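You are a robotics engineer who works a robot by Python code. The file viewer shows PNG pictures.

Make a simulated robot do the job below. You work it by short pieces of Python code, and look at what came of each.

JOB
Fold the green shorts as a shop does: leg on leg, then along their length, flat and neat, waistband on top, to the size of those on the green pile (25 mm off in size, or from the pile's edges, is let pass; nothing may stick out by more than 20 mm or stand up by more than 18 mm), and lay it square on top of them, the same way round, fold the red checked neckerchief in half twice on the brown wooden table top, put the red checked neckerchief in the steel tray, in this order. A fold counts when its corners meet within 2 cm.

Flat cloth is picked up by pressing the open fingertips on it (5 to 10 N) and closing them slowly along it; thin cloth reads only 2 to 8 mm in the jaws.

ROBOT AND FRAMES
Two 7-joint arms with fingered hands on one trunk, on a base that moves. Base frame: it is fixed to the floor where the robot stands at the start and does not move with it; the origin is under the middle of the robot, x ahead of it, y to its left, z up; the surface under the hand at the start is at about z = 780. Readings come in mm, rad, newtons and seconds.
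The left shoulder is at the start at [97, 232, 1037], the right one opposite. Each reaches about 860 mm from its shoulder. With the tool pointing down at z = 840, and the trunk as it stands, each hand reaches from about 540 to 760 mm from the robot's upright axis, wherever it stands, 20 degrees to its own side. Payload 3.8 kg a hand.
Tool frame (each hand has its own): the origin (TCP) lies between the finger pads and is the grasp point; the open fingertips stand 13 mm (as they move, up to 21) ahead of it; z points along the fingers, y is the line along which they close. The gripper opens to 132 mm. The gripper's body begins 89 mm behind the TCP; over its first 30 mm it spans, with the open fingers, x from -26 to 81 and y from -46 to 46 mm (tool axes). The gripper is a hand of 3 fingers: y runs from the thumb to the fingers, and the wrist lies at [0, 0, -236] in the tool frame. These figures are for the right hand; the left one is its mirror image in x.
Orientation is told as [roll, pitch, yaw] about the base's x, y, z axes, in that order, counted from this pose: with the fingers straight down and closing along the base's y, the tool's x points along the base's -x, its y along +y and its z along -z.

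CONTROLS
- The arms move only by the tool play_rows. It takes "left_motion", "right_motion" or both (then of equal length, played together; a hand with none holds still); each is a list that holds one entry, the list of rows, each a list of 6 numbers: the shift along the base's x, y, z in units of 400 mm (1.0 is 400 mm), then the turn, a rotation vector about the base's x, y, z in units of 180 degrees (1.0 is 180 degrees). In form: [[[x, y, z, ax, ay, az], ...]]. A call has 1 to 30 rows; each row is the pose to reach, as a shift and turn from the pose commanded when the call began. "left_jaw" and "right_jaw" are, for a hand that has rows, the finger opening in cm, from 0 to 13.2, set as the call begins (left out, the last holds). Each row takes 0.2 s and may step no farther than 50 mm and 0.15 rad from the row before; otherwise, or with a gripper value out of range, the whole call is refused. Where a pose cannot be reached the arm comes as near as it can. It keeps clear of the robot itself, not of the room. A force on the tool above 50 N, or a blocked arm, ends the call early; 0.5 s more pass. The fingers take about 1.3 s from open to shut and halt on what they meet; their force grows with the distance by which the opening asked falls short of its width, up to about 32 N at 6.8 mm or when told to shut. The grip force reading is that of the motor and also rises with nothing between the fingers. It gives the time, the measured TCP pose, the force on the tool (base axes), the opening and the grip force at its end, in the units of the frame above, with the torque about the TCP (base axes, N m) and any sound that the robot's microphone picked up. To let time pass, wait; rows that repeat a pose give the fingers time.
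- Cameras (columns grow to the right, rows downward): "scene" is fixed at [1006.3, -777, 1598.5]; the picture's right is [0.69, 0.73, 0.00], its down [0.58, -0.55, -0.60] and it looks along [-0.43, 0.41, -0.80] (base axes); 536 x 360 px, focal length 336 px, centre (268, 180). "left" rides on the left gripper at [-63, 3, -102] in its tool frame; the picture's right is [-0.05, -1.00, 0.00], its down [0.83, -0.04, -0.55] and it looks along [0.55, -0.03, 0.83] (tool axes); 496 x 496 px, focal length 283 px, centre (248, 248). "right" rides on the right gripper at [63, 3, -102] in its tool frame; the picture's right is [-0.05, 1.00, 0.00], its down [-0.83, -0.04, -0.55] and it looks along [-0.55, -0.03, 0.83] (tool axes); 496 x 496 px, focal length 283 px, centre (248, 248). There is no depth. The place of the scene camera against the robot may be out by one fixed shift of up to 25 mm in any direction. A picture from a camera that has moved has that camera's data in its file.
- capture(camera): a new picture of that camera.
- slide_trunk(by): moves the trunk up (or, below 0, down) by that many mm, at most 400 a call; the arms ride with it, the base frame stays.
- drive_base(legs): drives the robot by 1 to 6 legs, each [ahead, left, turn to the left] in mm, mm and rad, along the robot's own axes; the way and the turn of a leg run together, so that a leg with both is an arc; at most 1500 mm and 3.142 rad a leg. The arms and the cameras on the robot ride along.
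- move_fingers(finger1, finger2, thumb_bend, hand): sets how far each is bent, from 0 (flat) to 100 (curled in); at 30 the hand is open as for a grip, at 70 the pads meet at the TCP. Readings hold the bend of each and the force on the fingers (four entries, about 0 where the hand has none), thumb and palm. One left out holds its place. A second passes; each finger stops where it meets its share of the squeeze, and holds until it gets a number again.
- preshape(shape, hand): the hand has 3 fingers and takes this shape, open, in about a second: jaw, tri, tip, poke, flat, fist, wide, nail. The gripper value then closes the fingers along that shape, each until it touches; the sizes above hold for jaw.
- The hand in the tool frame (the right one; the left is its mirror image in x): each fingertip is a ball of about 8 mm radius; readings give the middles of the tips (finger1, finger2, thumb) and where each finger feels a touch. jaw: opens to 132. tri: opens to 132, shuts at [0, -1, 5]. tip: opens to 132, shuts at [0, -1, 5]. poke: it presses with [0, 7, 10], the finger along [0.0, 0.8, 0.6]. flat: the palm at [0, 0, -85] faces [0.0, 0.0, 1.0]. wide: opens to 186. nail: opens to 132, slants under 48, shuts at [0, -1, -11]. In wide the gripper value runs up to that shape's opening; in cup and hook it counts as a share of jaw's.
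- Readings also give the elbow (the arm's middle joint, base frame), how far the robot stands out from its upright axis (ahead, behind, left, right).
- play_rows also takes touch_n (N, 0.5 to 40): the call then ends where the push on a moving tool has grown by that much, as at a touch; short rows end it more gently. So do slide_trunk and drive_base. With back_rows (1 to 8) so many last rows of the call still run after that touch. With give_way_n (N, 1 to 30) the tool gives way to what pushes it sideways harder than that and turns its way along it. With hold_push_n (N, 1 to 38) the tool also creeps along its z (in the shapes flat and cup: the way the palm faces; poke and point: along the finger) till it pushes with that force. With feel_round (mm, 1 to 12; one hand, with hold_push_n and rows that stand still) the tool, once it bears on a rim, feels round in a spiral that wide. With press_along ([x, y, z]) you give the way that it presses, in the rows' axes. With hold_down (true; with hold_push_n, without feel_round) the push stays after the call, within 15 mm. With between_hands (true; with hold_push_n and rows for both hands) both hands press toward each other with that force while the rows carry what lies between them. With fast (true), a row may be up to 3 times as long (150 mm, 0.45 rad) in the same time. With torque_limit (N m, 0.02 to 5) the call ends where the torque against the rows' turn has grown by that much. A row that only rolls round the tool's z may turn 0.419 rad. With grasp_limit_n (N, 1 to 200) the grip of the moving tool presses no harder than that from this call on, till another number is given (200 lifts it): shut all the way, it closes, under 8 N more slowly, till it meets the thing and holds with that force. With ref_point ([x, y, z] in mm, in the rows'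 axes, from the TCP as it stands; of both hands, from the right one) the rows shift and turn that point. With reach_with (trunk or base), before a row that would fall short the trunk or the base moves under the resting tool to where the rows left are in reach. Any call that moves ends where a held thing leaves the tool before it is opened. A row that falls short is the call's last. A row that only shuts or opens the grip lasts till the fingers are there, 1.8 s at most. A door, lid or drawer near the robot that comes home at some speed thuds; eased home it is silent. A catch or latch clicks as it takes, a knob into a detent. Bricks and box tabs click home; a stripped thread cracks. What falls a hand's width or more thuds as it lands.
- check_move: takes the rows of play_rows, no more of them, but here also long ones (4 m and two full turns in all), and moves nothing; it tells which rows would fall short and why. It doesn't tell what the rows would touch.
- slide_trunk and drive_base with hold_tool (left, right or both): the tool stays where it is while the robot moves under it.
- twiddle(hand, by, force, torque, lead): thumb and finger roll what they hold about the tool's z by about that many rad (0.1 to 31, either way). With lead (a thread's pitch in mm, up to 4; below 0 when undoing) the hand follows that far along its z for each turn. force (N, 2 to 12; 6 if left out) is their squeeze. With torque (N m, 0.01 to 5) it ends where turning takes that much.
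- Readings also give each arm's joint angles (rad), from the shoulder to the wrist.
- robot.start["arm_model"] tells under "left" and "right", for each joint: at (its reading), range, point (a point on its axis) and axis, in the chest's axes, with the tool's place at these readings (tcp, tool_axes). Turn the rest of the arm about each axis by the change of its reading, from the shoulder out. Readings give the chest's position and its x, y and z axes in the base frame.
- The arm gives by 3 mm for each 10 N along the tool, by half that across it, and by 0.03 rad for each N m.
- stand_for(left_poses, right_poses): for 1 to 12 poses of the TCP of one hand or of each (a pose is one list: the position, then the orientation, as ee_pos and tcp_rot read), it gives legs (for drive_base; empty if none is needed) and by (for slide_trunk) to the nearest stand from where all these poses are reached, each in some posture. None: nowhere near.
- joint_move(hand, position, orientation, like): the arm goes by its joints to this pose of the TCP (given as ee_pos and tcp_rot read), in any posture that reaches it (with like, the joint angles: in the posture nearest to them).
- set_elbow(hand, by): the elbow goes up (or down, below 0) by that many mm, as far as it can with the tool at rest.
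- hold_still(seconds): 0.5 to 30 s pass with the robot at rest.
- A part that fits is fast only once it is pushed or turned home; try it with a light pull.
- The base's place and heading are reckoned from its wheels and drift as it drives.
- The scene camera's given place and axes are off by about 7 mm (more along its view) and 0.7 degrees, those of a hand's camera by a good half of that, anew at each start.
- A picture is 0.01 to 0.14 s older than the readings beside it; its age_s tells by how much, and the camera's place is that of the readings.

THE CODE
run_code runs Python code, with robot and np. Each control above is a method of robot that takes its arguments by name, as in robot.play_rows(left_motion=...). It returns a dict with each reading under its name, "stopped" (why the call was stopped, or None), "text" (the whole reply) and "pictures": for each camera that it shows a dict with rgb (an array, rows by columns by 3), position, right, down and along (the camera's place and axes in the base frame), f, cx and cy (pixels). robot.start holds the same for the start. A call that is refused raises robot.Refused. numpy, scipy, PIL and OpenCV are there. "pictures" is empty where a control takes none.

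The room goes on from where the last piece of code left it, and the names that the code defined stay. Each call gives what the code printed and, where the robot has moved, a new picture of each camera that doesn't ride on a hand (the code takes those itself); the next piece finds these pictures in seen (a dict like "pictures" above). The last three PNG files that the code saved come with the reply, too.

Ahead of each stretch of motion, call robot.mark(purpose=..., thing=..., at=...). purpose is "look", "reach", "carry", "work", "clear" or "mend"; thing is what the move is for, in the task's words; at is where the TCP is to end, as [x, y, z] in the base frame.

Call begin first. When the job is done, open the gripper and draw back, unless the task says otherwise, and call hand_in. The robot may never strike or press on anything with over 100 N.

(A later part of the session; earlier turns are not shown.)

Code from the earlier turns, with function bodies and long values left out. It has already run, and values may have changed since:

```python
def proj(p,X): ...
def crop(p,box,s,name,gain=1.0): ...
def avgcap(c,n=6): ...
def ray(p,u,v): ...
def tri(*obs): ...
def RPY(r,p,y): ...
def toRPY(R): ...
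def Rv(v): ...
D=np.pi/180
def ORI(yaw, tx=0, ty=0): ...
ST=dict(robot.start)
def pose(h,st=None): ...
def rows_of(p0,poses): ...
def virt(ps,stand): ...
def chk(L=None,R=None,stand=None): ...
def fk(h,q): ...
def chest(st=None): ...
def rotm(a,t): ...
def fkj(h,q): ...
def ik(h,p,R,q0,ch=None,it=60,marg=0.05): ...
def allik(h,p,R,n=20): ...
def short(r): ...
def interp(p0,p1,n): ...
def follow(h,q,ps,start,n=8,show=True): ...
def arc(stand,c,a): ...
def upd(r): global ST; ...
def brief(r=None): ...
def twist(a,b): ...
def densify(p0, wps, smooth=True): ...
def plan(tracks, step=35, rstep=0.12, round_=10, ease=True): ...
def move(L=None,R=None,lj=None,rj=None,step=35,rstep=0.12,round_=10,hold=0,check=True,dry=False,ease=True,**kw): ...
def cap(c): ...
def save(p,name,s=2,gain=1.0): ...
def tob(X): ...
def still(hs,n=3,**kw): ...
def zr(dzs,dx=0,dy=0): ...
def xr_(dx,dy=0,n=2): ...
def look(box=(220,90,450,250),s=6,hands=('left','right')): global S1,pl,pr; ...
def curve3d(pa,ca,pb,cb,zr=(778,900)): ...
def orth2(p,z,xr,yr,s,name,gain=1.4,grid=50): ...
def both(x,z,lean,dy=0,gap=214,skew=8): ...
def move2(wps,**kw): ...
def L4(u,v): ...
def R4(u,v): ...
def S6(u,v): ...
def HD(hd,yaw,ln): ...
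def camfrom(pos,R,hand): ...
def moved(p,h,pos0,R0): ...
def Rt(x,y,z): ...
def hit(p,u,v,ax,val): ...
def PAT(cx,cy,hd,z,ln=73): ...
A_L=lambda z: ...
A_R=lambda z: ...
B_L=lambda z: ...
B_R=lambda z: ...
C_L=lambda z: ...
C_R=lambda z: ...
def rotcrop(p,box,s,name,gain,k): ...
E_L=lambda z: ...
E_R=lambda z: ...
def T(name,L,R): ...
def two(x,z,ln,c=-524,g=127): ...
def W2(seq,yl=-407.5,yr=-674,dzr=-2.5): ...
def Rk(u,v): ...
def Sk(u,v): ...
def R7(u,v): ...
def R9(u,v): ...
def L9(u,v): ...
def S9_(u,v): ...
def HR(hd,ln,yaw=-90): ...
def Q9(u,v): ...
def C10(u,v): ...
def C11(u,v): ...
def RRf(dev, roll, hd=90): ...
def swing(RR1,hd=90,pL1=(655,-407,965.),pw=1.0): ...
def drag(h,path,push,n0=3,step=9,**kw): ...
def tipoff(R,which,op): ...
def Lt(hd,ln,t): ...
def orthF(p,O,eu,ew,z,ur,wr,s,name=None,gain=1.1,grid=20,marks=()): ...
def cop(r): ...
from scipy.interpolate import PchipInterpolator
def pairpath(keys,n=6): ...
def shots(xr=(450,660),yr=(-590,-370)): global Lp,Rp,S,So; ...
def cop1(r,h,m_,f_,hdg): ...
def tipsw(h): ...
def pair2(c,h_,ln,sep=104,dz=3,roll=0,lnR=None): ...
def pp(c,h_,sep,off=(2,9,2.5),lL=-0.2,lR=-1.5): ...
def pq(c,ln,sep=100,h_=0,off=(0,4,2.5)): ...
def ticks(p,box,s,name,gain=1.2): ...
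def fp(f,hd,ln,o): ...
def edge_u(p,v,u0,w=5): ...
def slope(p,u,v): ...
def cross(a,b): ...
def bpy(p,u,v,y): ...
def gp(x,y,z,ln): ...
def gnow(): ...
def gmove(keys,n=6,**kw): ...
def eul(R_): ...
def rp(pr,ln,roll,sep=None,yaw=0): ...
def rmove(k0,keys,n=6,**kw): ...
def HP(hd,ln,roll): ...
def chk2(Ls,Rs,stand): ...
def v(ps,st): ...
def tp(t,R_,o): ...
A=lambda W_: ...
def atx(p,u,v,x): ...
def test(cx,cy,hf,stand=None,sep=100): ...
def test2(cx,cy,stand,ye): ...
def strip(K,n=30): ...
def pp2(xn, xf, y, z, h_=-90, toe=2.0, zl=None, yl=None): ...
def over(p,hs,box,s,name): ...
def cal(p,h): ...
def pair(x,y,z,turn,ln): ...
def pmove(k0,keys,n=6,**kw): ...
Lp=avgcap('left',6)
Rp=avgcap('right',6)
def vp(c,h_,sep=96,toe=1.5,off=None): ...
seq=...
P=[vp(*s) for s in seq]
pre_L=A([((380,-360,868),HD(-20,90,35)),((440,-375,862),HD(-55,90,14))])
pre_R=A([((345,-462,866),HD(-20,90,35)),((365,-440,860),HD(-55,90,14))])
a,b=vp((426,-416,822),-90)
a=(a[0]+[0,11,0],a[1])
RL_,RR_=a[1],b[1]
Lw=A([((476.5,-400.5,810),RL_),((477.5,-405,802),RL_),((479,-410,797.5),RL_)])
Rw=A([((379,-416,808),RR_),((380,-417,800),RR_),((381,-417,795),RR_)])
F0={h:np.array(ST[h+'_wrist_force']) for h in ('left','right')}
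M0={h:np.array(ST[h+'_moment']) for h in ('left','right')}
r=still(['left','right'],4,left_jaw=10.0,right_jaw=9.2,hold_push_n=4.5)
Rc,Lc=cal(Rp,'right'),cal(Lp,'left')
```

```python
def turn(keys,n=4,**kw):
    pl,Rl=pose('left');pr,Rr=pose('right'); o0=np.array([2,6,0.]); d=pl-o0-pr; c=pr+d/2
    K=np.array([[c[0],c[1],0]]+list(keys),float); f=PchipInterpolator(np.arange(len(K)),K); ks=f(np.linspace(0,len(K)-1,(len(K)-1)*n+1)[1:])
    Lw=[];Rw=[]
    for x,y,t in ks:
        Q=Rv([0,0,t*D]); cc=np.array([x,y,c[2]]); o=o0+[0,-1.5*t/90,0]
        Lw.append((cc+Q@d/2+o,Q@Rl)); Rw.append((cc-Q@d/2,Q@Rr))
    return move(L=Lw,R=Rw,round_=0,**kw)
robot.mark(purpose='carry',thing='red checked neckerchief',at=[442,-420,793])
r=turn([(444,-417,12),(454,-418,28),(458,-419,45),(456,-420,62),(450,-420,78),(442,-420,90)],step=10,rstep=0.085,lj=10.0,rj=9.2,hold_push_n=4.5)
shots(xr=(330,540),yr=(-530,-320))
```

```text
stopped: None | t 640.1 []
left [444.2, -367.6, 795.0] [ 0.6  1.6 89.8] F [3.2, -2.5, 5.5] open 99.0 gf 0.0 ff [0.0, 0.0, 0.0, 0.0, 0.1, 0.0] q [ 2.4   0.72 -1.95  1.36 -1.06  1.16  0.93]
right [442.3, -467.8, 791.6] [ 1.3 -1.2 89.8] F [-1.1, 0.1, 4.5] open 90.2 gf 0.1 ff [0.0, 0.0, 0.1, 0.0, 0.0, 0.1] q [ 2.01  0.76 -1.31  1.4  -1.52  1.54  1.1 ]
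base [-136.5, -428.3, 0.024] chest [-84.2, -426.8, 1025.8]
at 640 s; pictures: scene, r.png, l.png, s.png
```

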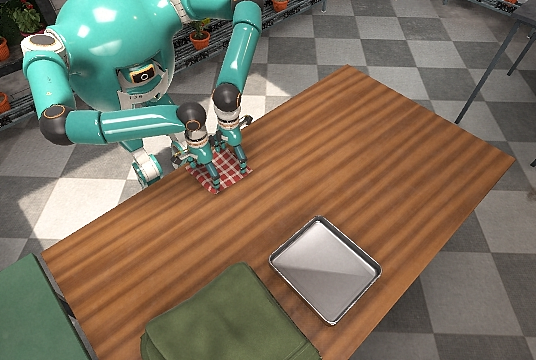

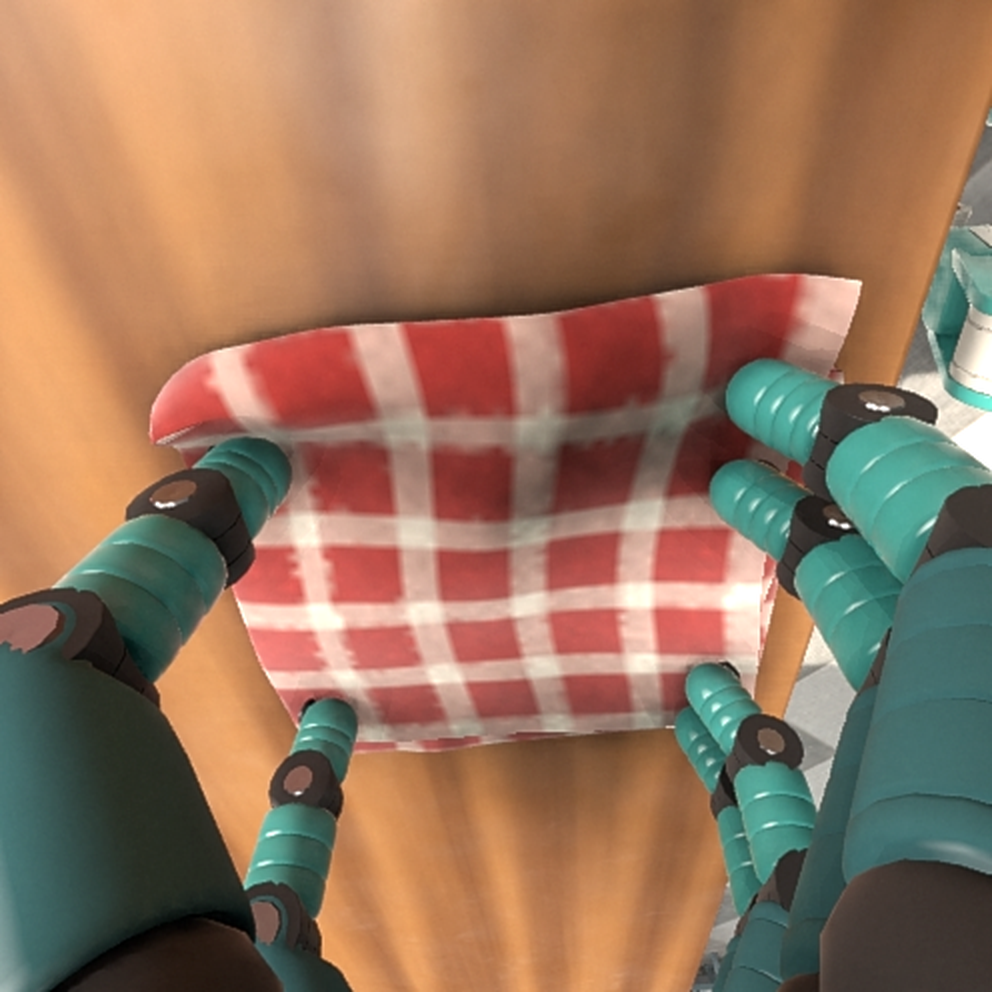

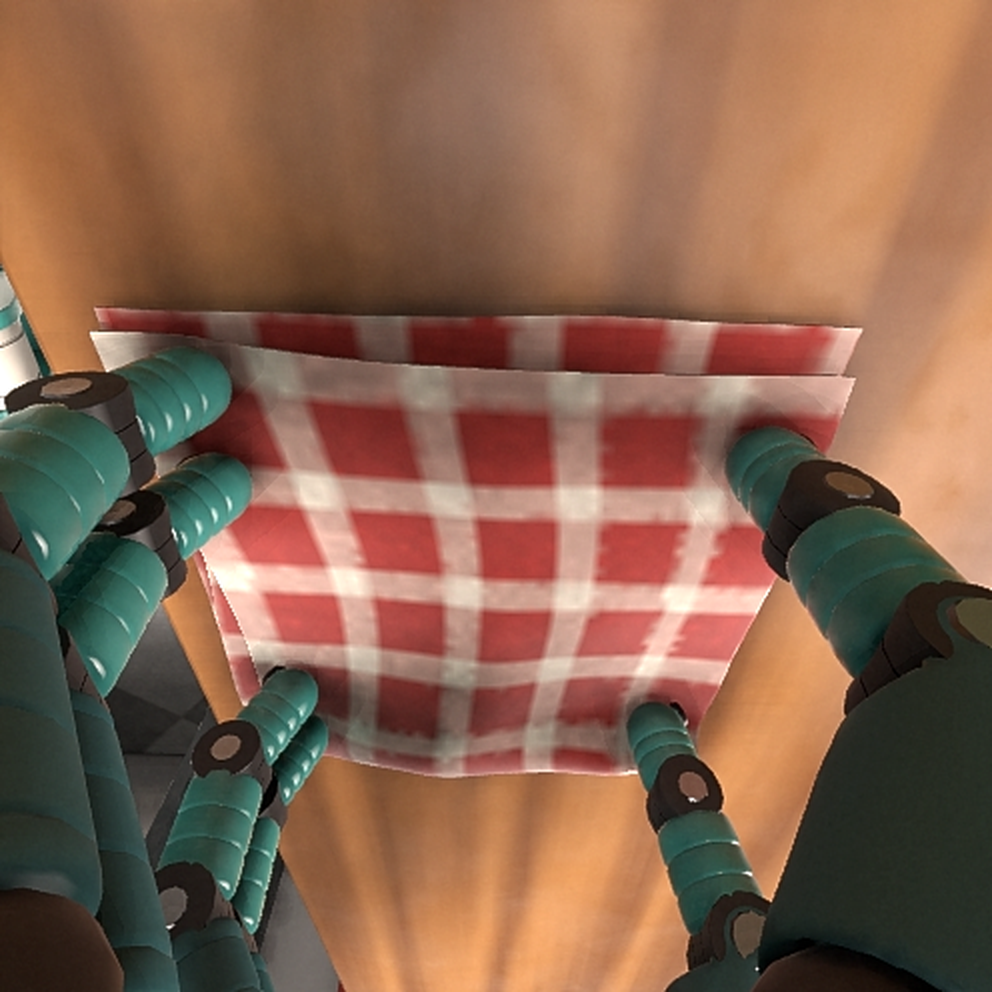

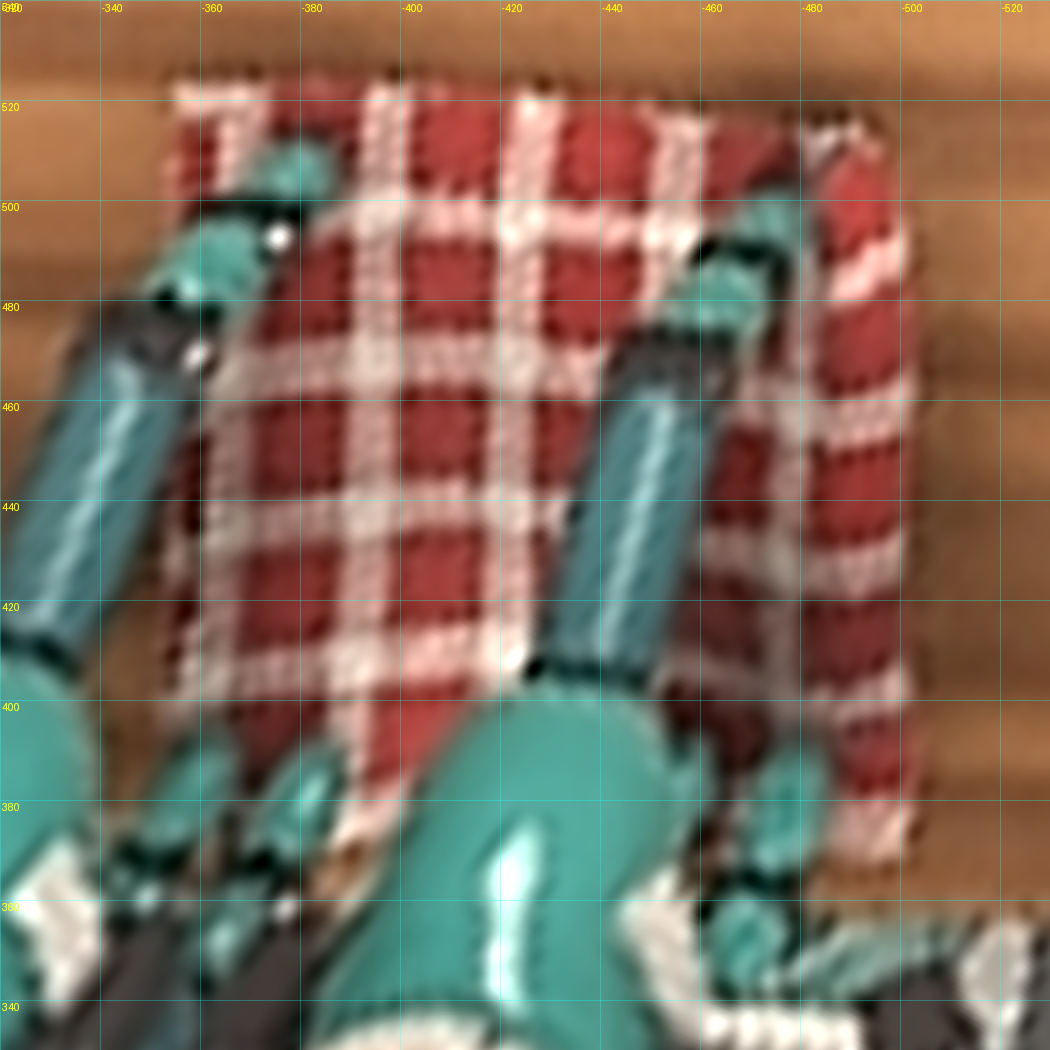

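```python
pl,Rl=pose('left');pr,Rr=pose('right')
P=[vp(*s) for s in [((442,-421,818),-6),((442,-426,828),-25),((443,-432,828),-50)]]
robot.mark(purpose='reach',thing='red checked neckerchief',at=[443,-438,815])
r=move(L=[(pl+[0,0,14],Rl)]+[p[0] for p in P],R=[(pr+[0,0,14],Rr)]+[p[1] for p in P],step=14,rstep=0.12,round_=4)
P=[vp(*s,sep=94) for s in [((443,-436,826),-72),((443,-438.5,817),-90)]]
r=move(L=[p[0] for p in P],R=[p[1] for p in P],step=14,rstep=0.12,round_=4,lj=4.6,rj=4.6)
shots(xr=(330,540),yr=(-530,-320)); Rc,Lc=cal(Rp,'right'),cal(Lp,'left')
orth2(Rc,781,(340,530),(-520,-320),5,'a.png',1.2,10)
save(Lp,'l.png',2,1.2);save(Rp,'r.png',2,1.2)
```

```text
stopped: None | t 642.5 []
left [481.0, -394.6, 827.5] [ 1.8  1.2 40.3] F [0.1, -1.8, -1.8] open 99.9 gf 0.0 ff [0.1, 0.0, 0.0, 0.0, 0.1, 0.1] q [ 2.34  0.56 -1.78  1.01 -1.1   1.41 -0.04]
right [406.9, -463.0, 826.2] [ 0.6 -1.7 40.1] F [-1.7, -0.9, 0.1] open 93.3 gf 0.0 ff [0.0, 0.0, 0.1, 0.0, 0.1, 0.0] q [ 2.06  0.84 -1.29  1.6  -1.5   1.56  2.12]
base [-136.5, -428.3, 0.024] chest [-83.5, -426.6, 1025.9]
stopped: None | t 644.6 []
left [492.0, -432.9, 819.0] [ 1.1  1.5 -0.2] F [-1.2, -1.4, -3.3] open 46.2 gf 0.0 ff [0.1, 0.0, 0.0, 0.1, 0.0, 0.1] q [ 2.29  0.4  -1.7   0.8  -1.18  1.47 -0.77]
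right [395.8, -438.4, 817.0] [ 1.1 -1.4 -0.2] F [-2.5, -0.9, -0.4] open 45.1 gf 0.0 ff [0.1, 0.0, 0.0, 0.0, 0.0, 0.0] q [ 2.08  0.78 -1.33  1.61 -1.52  1.53  2.89]
base [-136.5, -428.3, 0.024] chest [-83.6, -426.7, 1026.3]
at 645 s; pictures: scene, a.png, l.png, r.png
```

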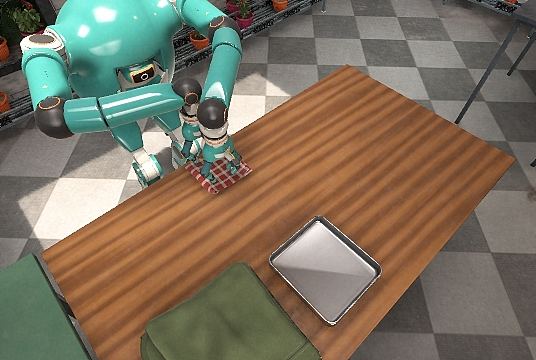

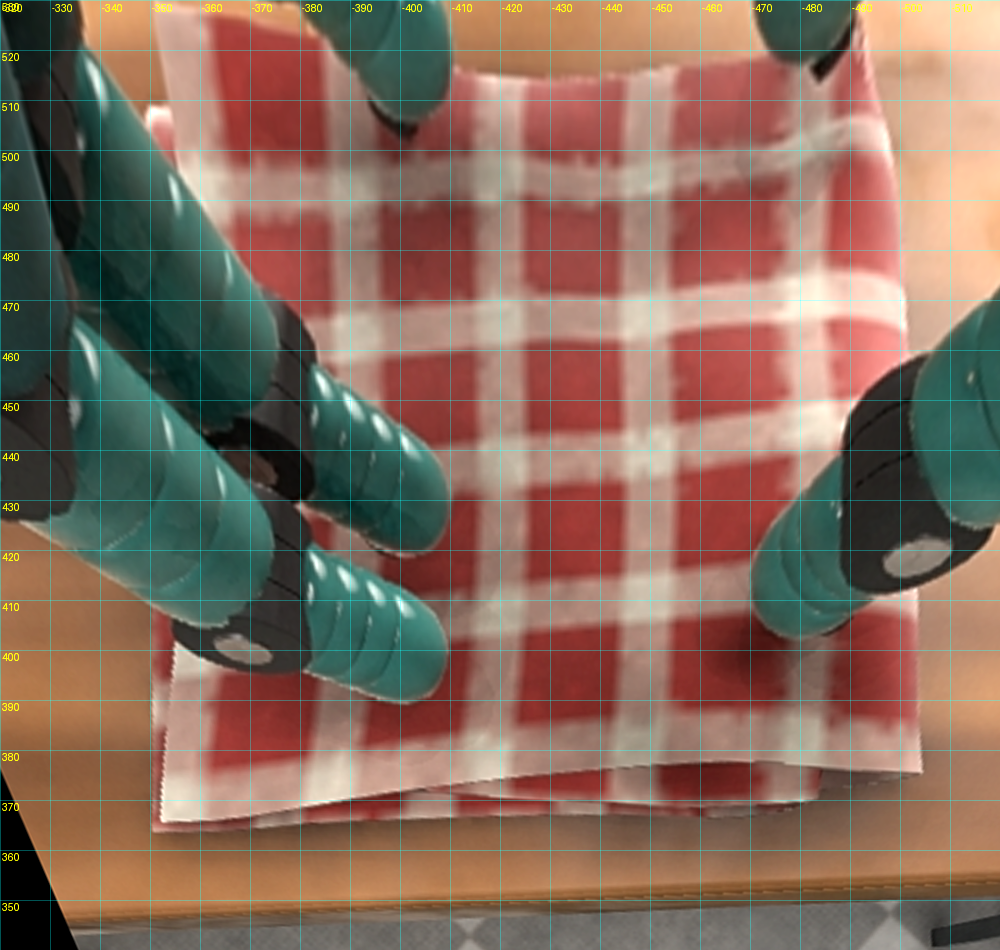

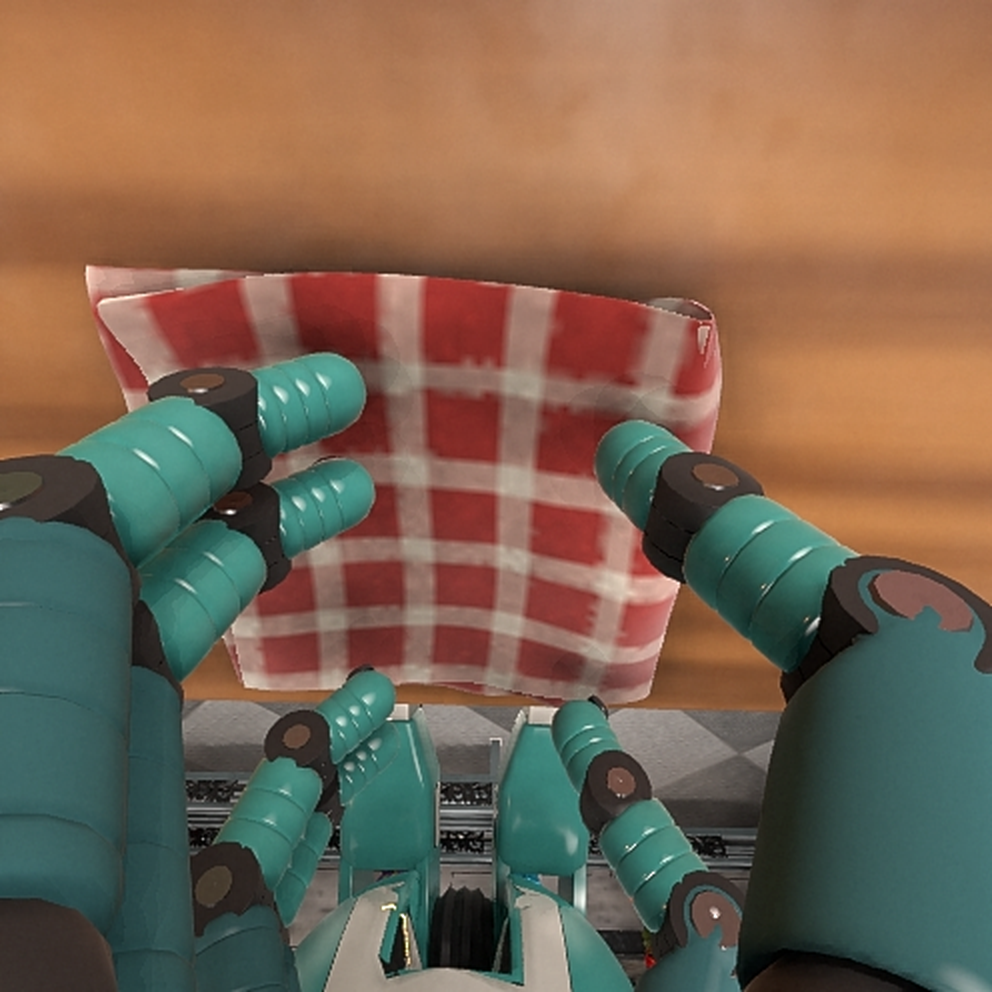

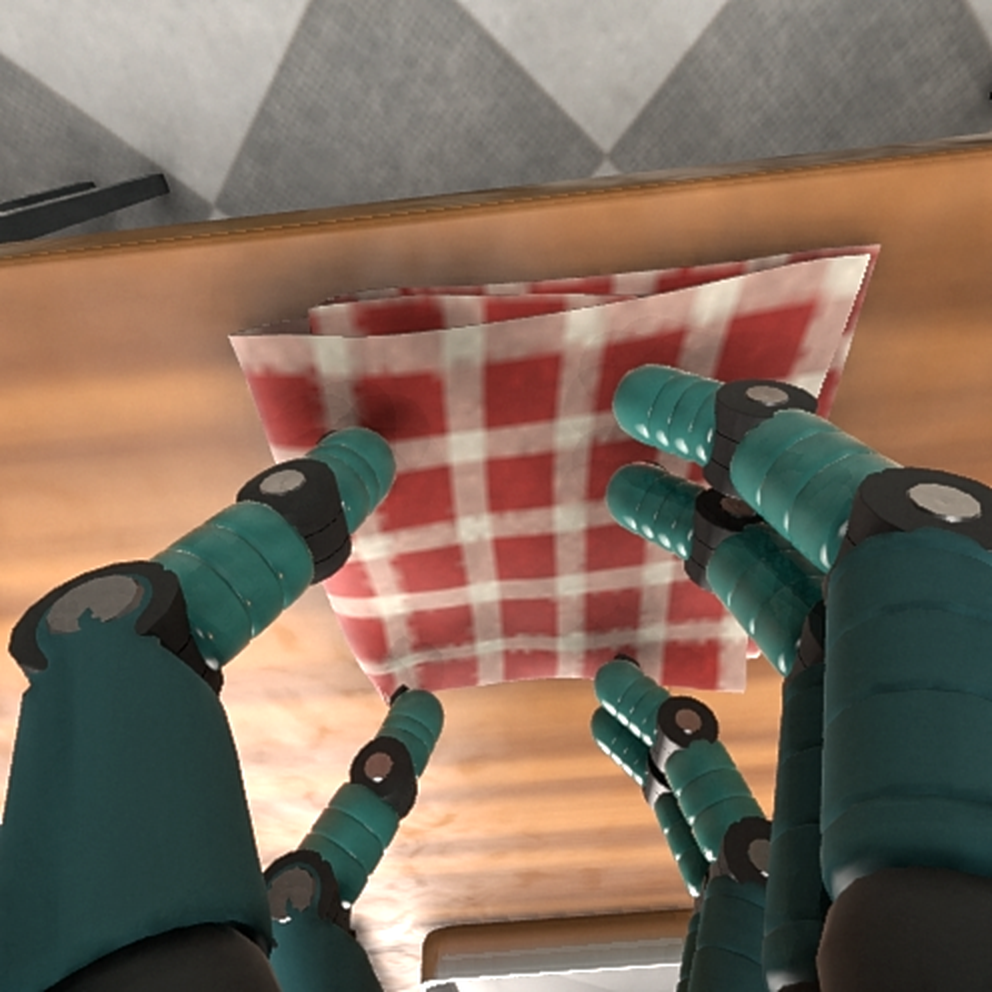

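```python
u=tri((Lc,49,151),(Rc,372,346)); l=tri((Lc,43,133),(Rc,379,328)); print(u,l,np.linalg.norm(u[0]-l[0]))
print('C',tri((Lc,353,152),(Rc,194,352)))
ticks(Lp,(30,120,150,200),8,'a.png',1.3); ticks(Rp,(330,110,450,220),8,'b.png',1.2)
```

```text
(array([ 512.5, -356.1,  794.1]), [2.6, 2.6]) (array([ 515. , -344. ,  776.7]), [2.5, 2.5]) 21.34057168868725
C (array([ 516.5, -488.9,  786.9]), [0.4, 0.4])
at 645 s; pictures: a.png, b.png
```

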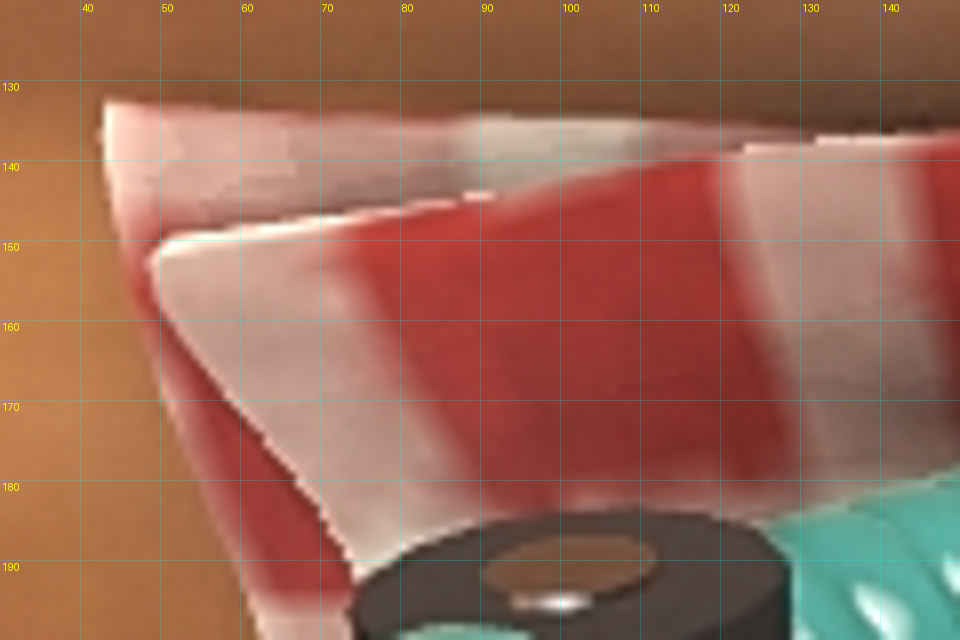

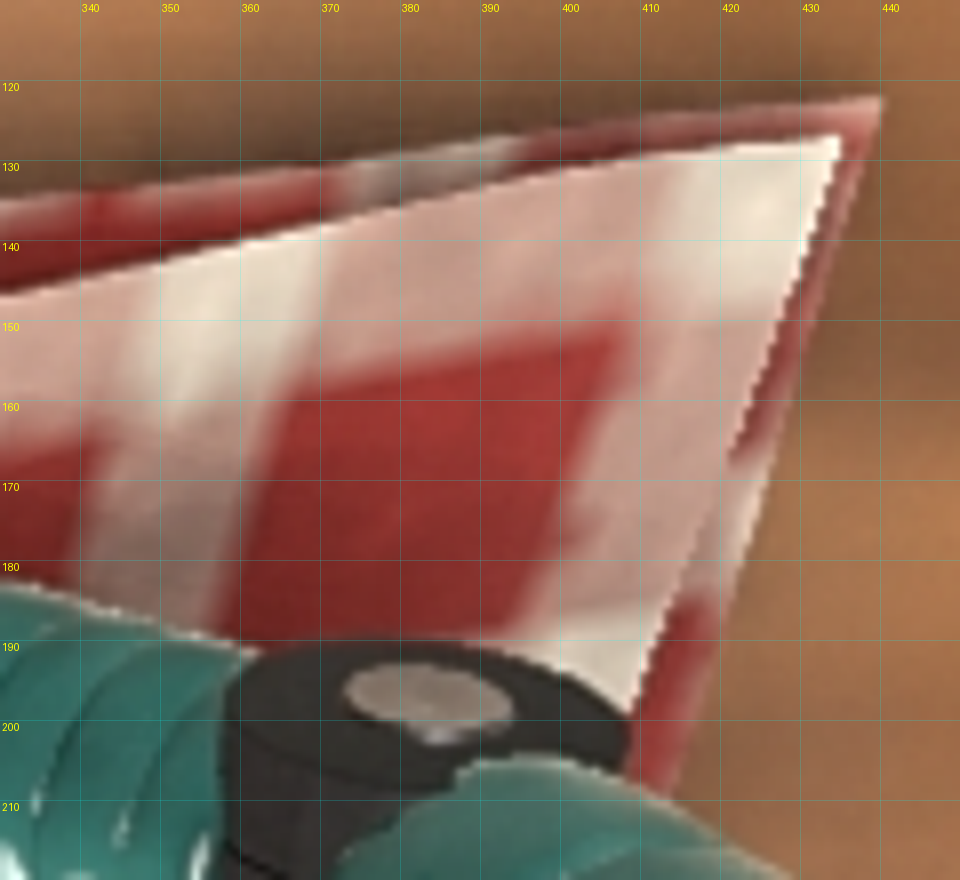

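```python
pl,Rl=pose('left');pr,Rr=pose('right')
robot.mark(purpose='carry',thing='red checked neckerchief',at=[395,-424,793])
r=move(L=[(np.array([pl[0],pl[1],797.]),Rl)],R=[(np.array([pr[0],pr[1],794.5]),Rr)],step=9,round_=0)
F0={h:np.array(ST[h+'_wrist_force']) for h in ('left','right')}; M0={h:np.array(ST[h+'_moment']) for h in ('left','right')}
r=still(['left','right'],4,left_jaw=4.6,right_jaw=4.6,hold_push_n=4.5)
for h in ('left','right'): cop1(r,h,M0[h],F0[h],-90)
r=turn([(453,-437,12),(464,-434,28),(470,-431,45),(468,-428,62),(459,-425,78),(444,-424,88),(420,-424,89.5),(395,-424,89.5)],step=11,rstep=0.09,lj=4.6,rj=4.6,hold_push_n=4.5)
shots(xr=(280,500),yr=(-530,-320))
```

```text
stopped: None | t 645.7 []
left [492.1, -432.6, 797.2] [ 1.1  1.5 -0.1] F [-1.3, -1.4, -3.2] open 46.2 gf 0.0 ff [0.1, 0.0, 0.0, 0.1, 0.0, 0.0] q [ 2.26  0.4  -1.71  0.8  -1.19  1.44 -0.76]
right [395.5, -438.8, 794.7] [ 1.1 -1.4  0. ] F [-2.4, -0.9, -0.2] open 45.1 gf 0.1 ff [0.1, 0.0, 0.0, 0.0, 0.1, 0.0] q [ 2.05  0.77 -1.35  1.61 -1.55  1.5   2.89]
base [-136.5, -428.3, 0.024] chest [-83.6, -426.7, 1026.3]
stopped: None | t 646.8 []
left [491.9, -433.0, 794.8] [ 0.9  1.2 -0.1] F [-1.9, -1.0, 5.9] open 46.6 gf 0.1 ff [0.0, 0.0, 0.1, 0.1, 0.0, 0.1] q [ 2.25  0.4  -1.71  0.81 -1.19  1.43 -0.76]
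right [395.5, -438.8, 792.9] [ 0.9 -1.5  0. ] F [-1.5, -1.2, 4.5] open 45.5 gf 0.1 ff [0.1, 0.0, 0.1, 0.1, 0.0, 0.0] q [ 2.04  0.77 -1.35  1.61 -1.56  1.5   2.89]
base [-136.5, -428.3, 0.024] chest [-84.7, -426.7, 1026.8]
left df [-0.6  0.4  9.1] cop toward thumb, right [ 4. -5.] [[-12.1, 30.3, 5.0], [12.1, 30.4, 5.1], [0.3, -31.6, 3.6]]
right df [ 0.9 -0.3  4.7] cop toward thumb, right [30. -2.] [[12.1, 30.7, 5.2], [-11.6, 29.6, 5.0], [0.0, -32.3, 4.0]]
stopped: None | t 652.1 []
left [398.3, -371.9, 795.3] [ 0.7  1.5 89. ] F [2.9, -2.8, 3.4] open 46.0 gf 0.1 ff [0.0, 0.1, 0.0, 0.0, 0.1, 0.0] q [ 2.37  0.8  -1.85  1.59 -1.19  1.17  1.11]
right [395.7, -471.1, 792.6] [ 1.4 -1.2 89.4] F [0.4, -0.5, 4.8] open 45.8 gf 0.1 ff [0.0, 0.0, 0.0, 0.1, 0.1, 0.0] q [ 1.99  0.84 -1.3   1.63 -1.53  1.54  1.26]
base [-136.5, -428.3, 0.024] chest [-83.9, -426.9, 1026.5]
at 653 s; pictures: scene, r.png, l.png, s.png
```

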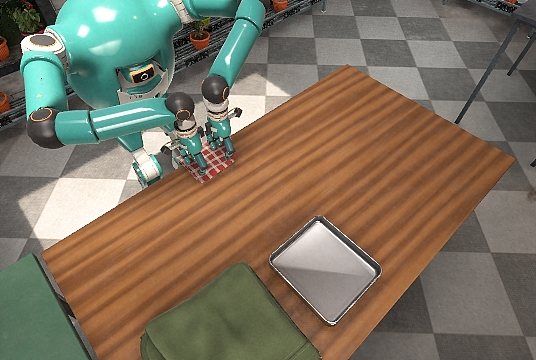

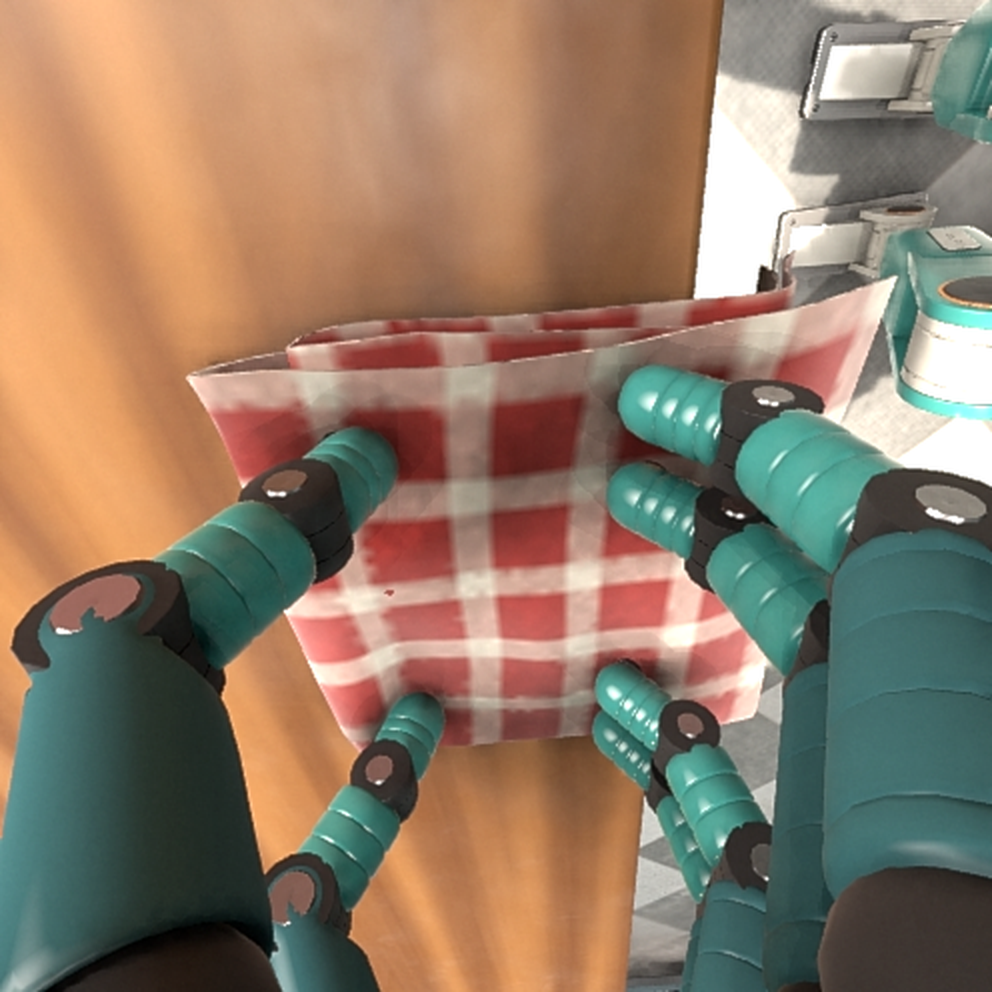

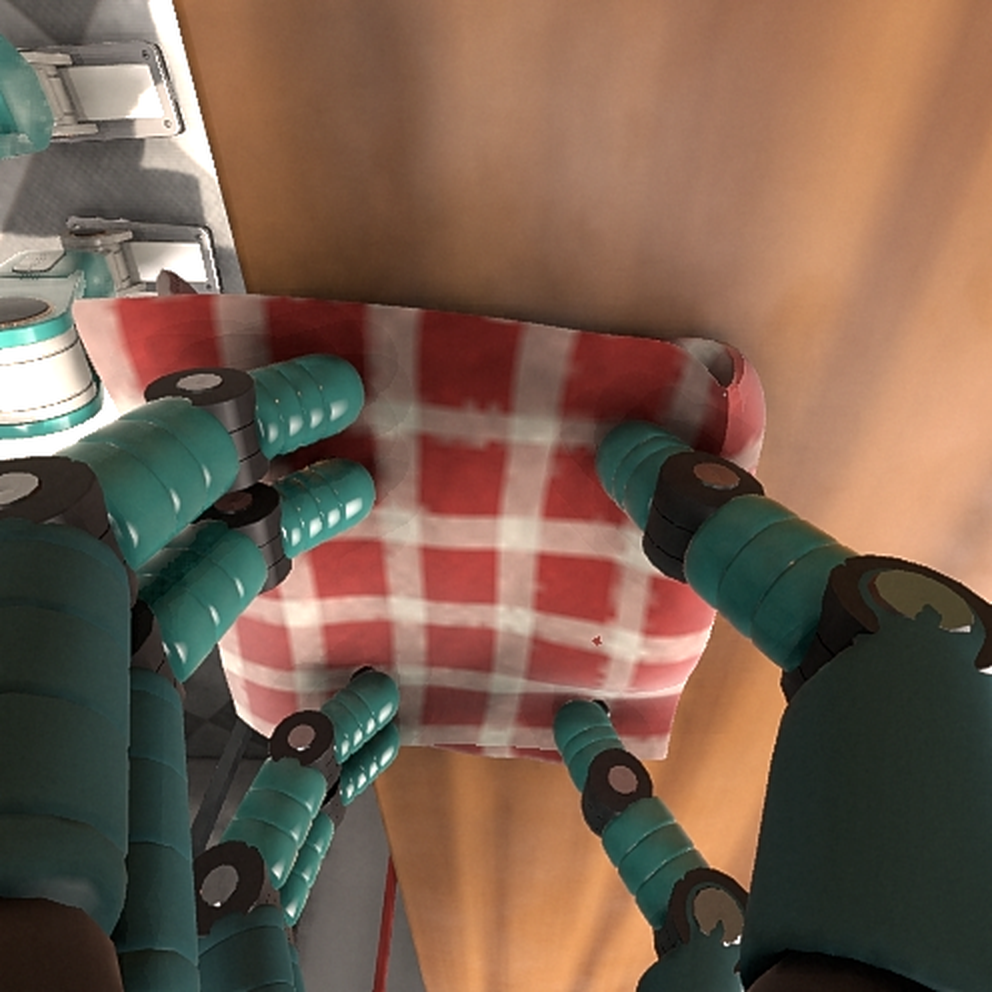

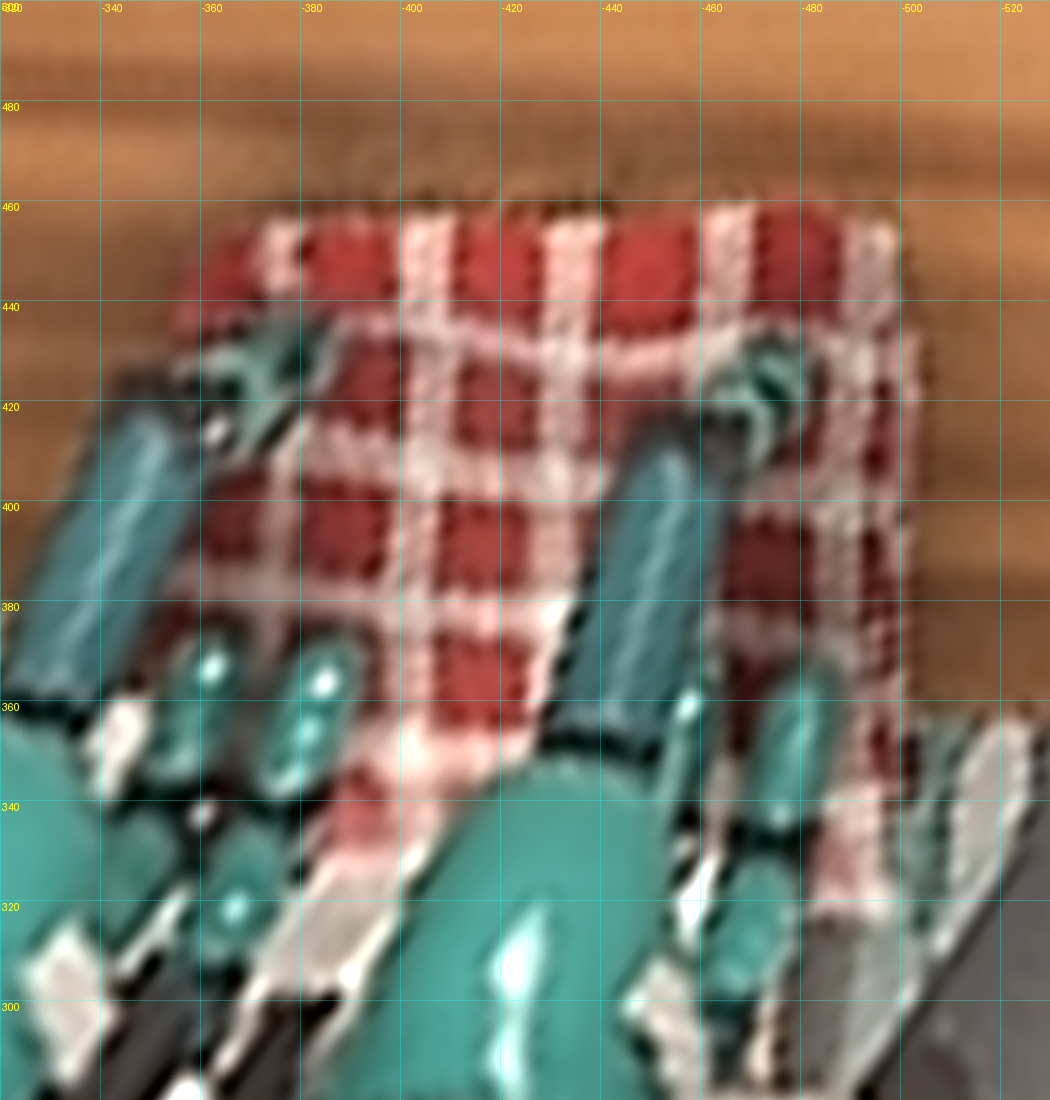

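```python
YL,YR=-371.5,-470.0
def sp(x,z,ln): return (np.array([x+1,YL,z+2.2]),HD(0,90,ln)),(np.array([x,YR,z]),HD(4,90,ln))
for seq in ([(385,830,8),(355,848,22),(320,845,40),(298,818,55),(292,786,65)],[(385,830,8),(358,845,20),(325,840,36),(304,812,50),(298,782,63)]):
    P=[sp(*s) for s in seq+[(310,762,66),(358,762,66),(345,780,66),(332,808,66)]]
    print(short(chk(L=[p[0] for p in P],R=[p[1] for p in P])))
```

```text
right hand would fall short: row 4, 5 (row 4: joint 4 at its end (1 is at the shoulder); short by 22.0 mm and 0.175 rad; another posture of the arm reaches the last pose; with reach_with the robot looks for a place from which the rows are in reach)
every row is in reach
at 653 s; pictures: scene
```

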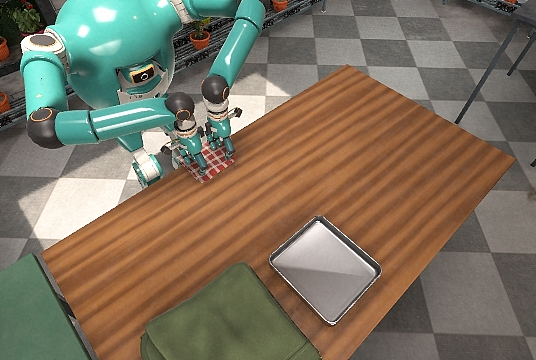

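```python
pl,Rl=pose('left');pr,Rr=pose('right')
robot.mark(purpose='reach',thing='red checked neckerchief',at=[298,-421,782])
a,b=sp(388,826,6)
r=move(L=[(pl+[0,0,14],Rl),a],R=[(pr+[0,0,14],Rr),b],step=16,round_=4)
P=[sp(*s) for s in [(358,845,20),(325,840,36),(304,812,50),(298,782,63)]]
r=move(L=[p[0] for p in P],R=[p[1] for p in P],step=20,lj=7.4,rj=7.4)
shots(xr=(280,500),yr=(-530,-320)); Rc,Lc=cal(Rp,'right'),cal(Lp,'left')
```

```text
stopped: None | t 653.9 []
left [388.1, -371.0, 826.1] [-5.7  0.2 90.1] F [1.7, -2.2, 0.1] open 46.0 gf 0.1 ff [0.0, 0.0, 0.0, 0.0, 0.0, 0.1] q [ 2.47  0.84 -1.87  1.74 -1.28  1.15  1.27]
right [387.2, -470.1, 824.6] [-6.1 -0.3 94.1] F [-0.9, -0.6, 0.5] open 44.2 gf 0.0 ff [0.0, 0.1, 0.0, 0.0, 0.1, 0.0] q [ 2.04  0.89 -1.29  1.79 -1.6   1.55  1.31]
base [-136.5, -428.3, 0.024] chest [-83.6, -426.9, 1026.4]
stopped: None | t 657.5 []
left [299.4, -372.4, 784.0] [-62.7   0.2  90.2] F [0.4, 0.4, 0.0] open 73.3 gf 0.0 ff [0.0, 0.0, 0.1, 0.1, 0.0, 0.0] q [ 2.39  0.36 -2.17  2.45 -2.54  1.86  2.79]
right [298.2, -470.3, 781.7] [-62.9   0.1  93.6] F [0.0, 0.1, 0.0] open 73.9 gf 0.0 ff [0.1, 0.1, 0.0, 0.0, 0.1, 0.0] q [ 2.55  0.23 -2.31  2.48 -2.48  1.74  3.  ]
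base [-136.5, -428.3, 0.024] chest [-83.5, -426.9, 1025.4]
at 658 s; pictures: scene, r.png, l.png, s.png
```

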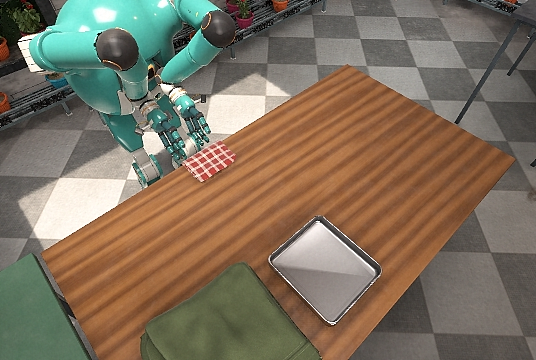

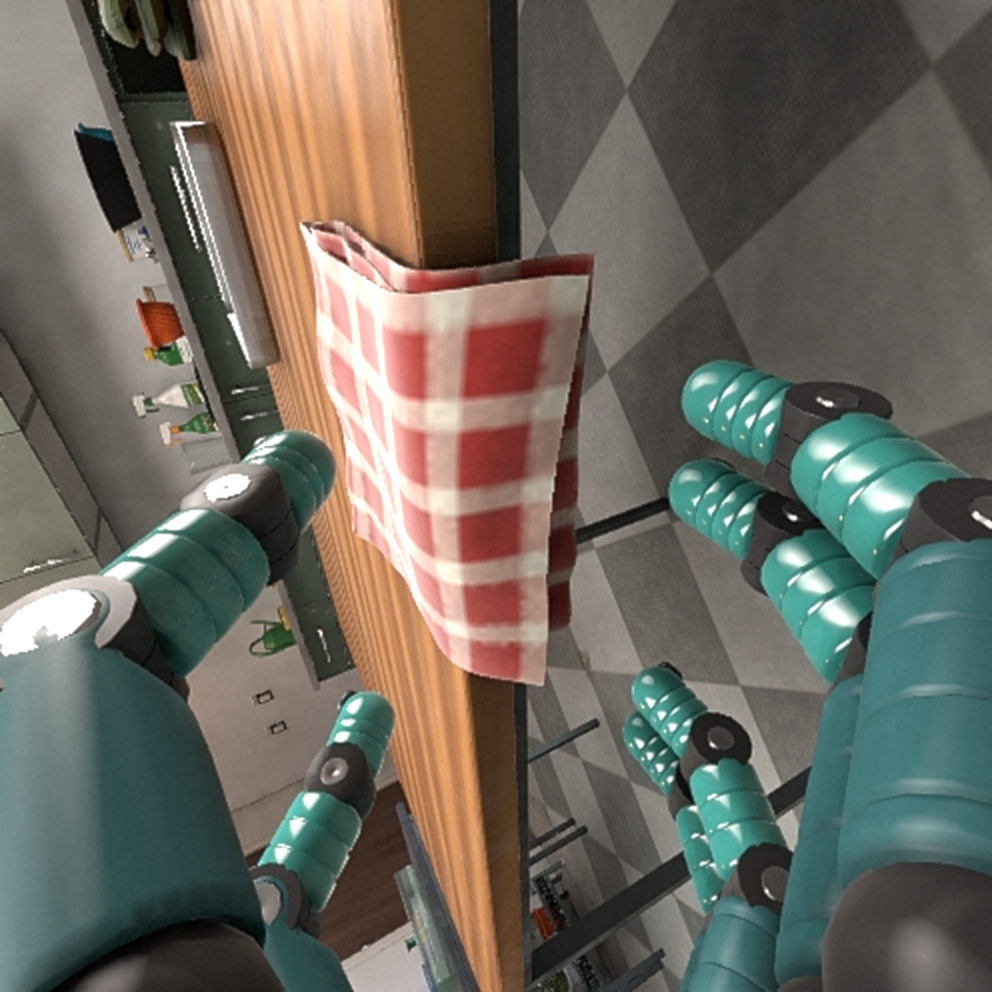

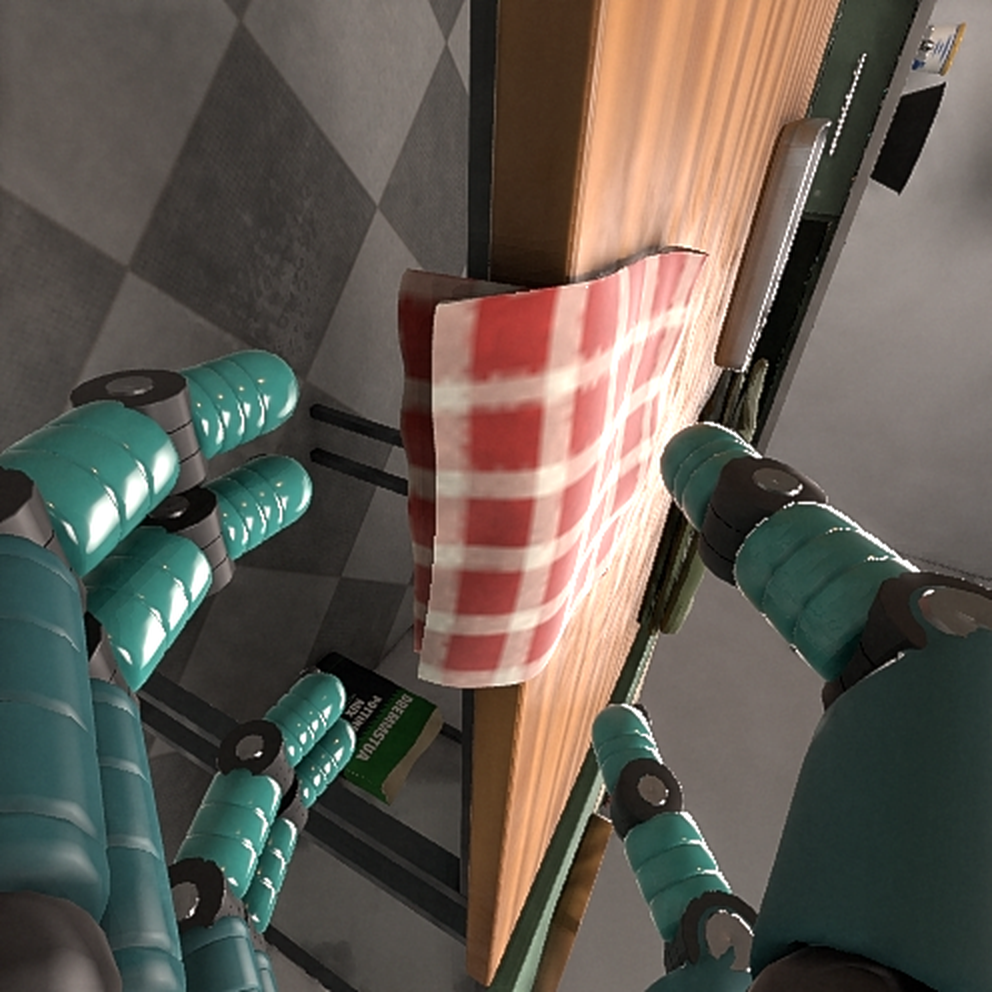

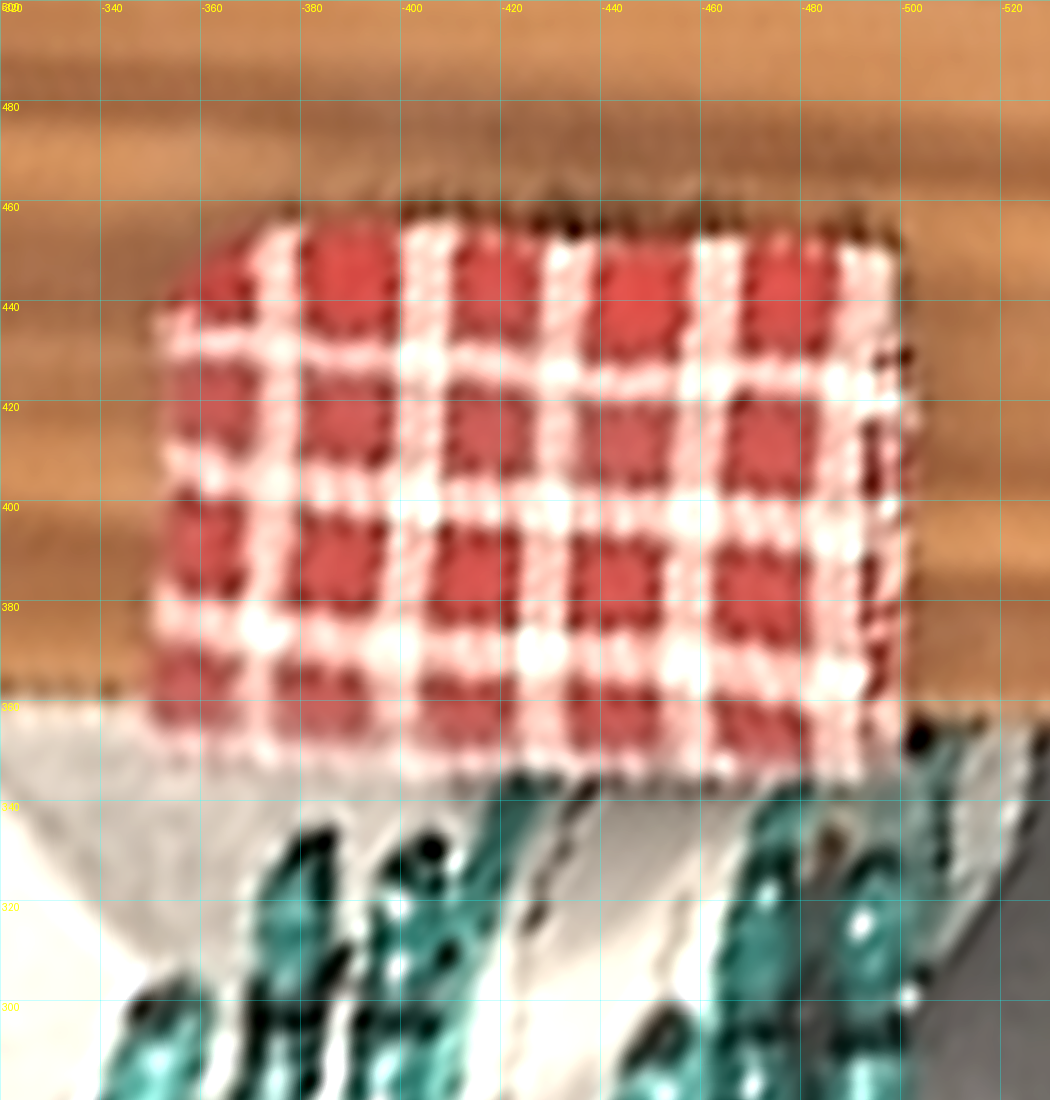

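```python
ticks(Rp,(190,110,320,360),5,'a.png',1.3); ticks(Lp,(180,115,310,360),5,'b.png',1.3)
```

```text
at 658 s; pictures: a.png, b.png
```

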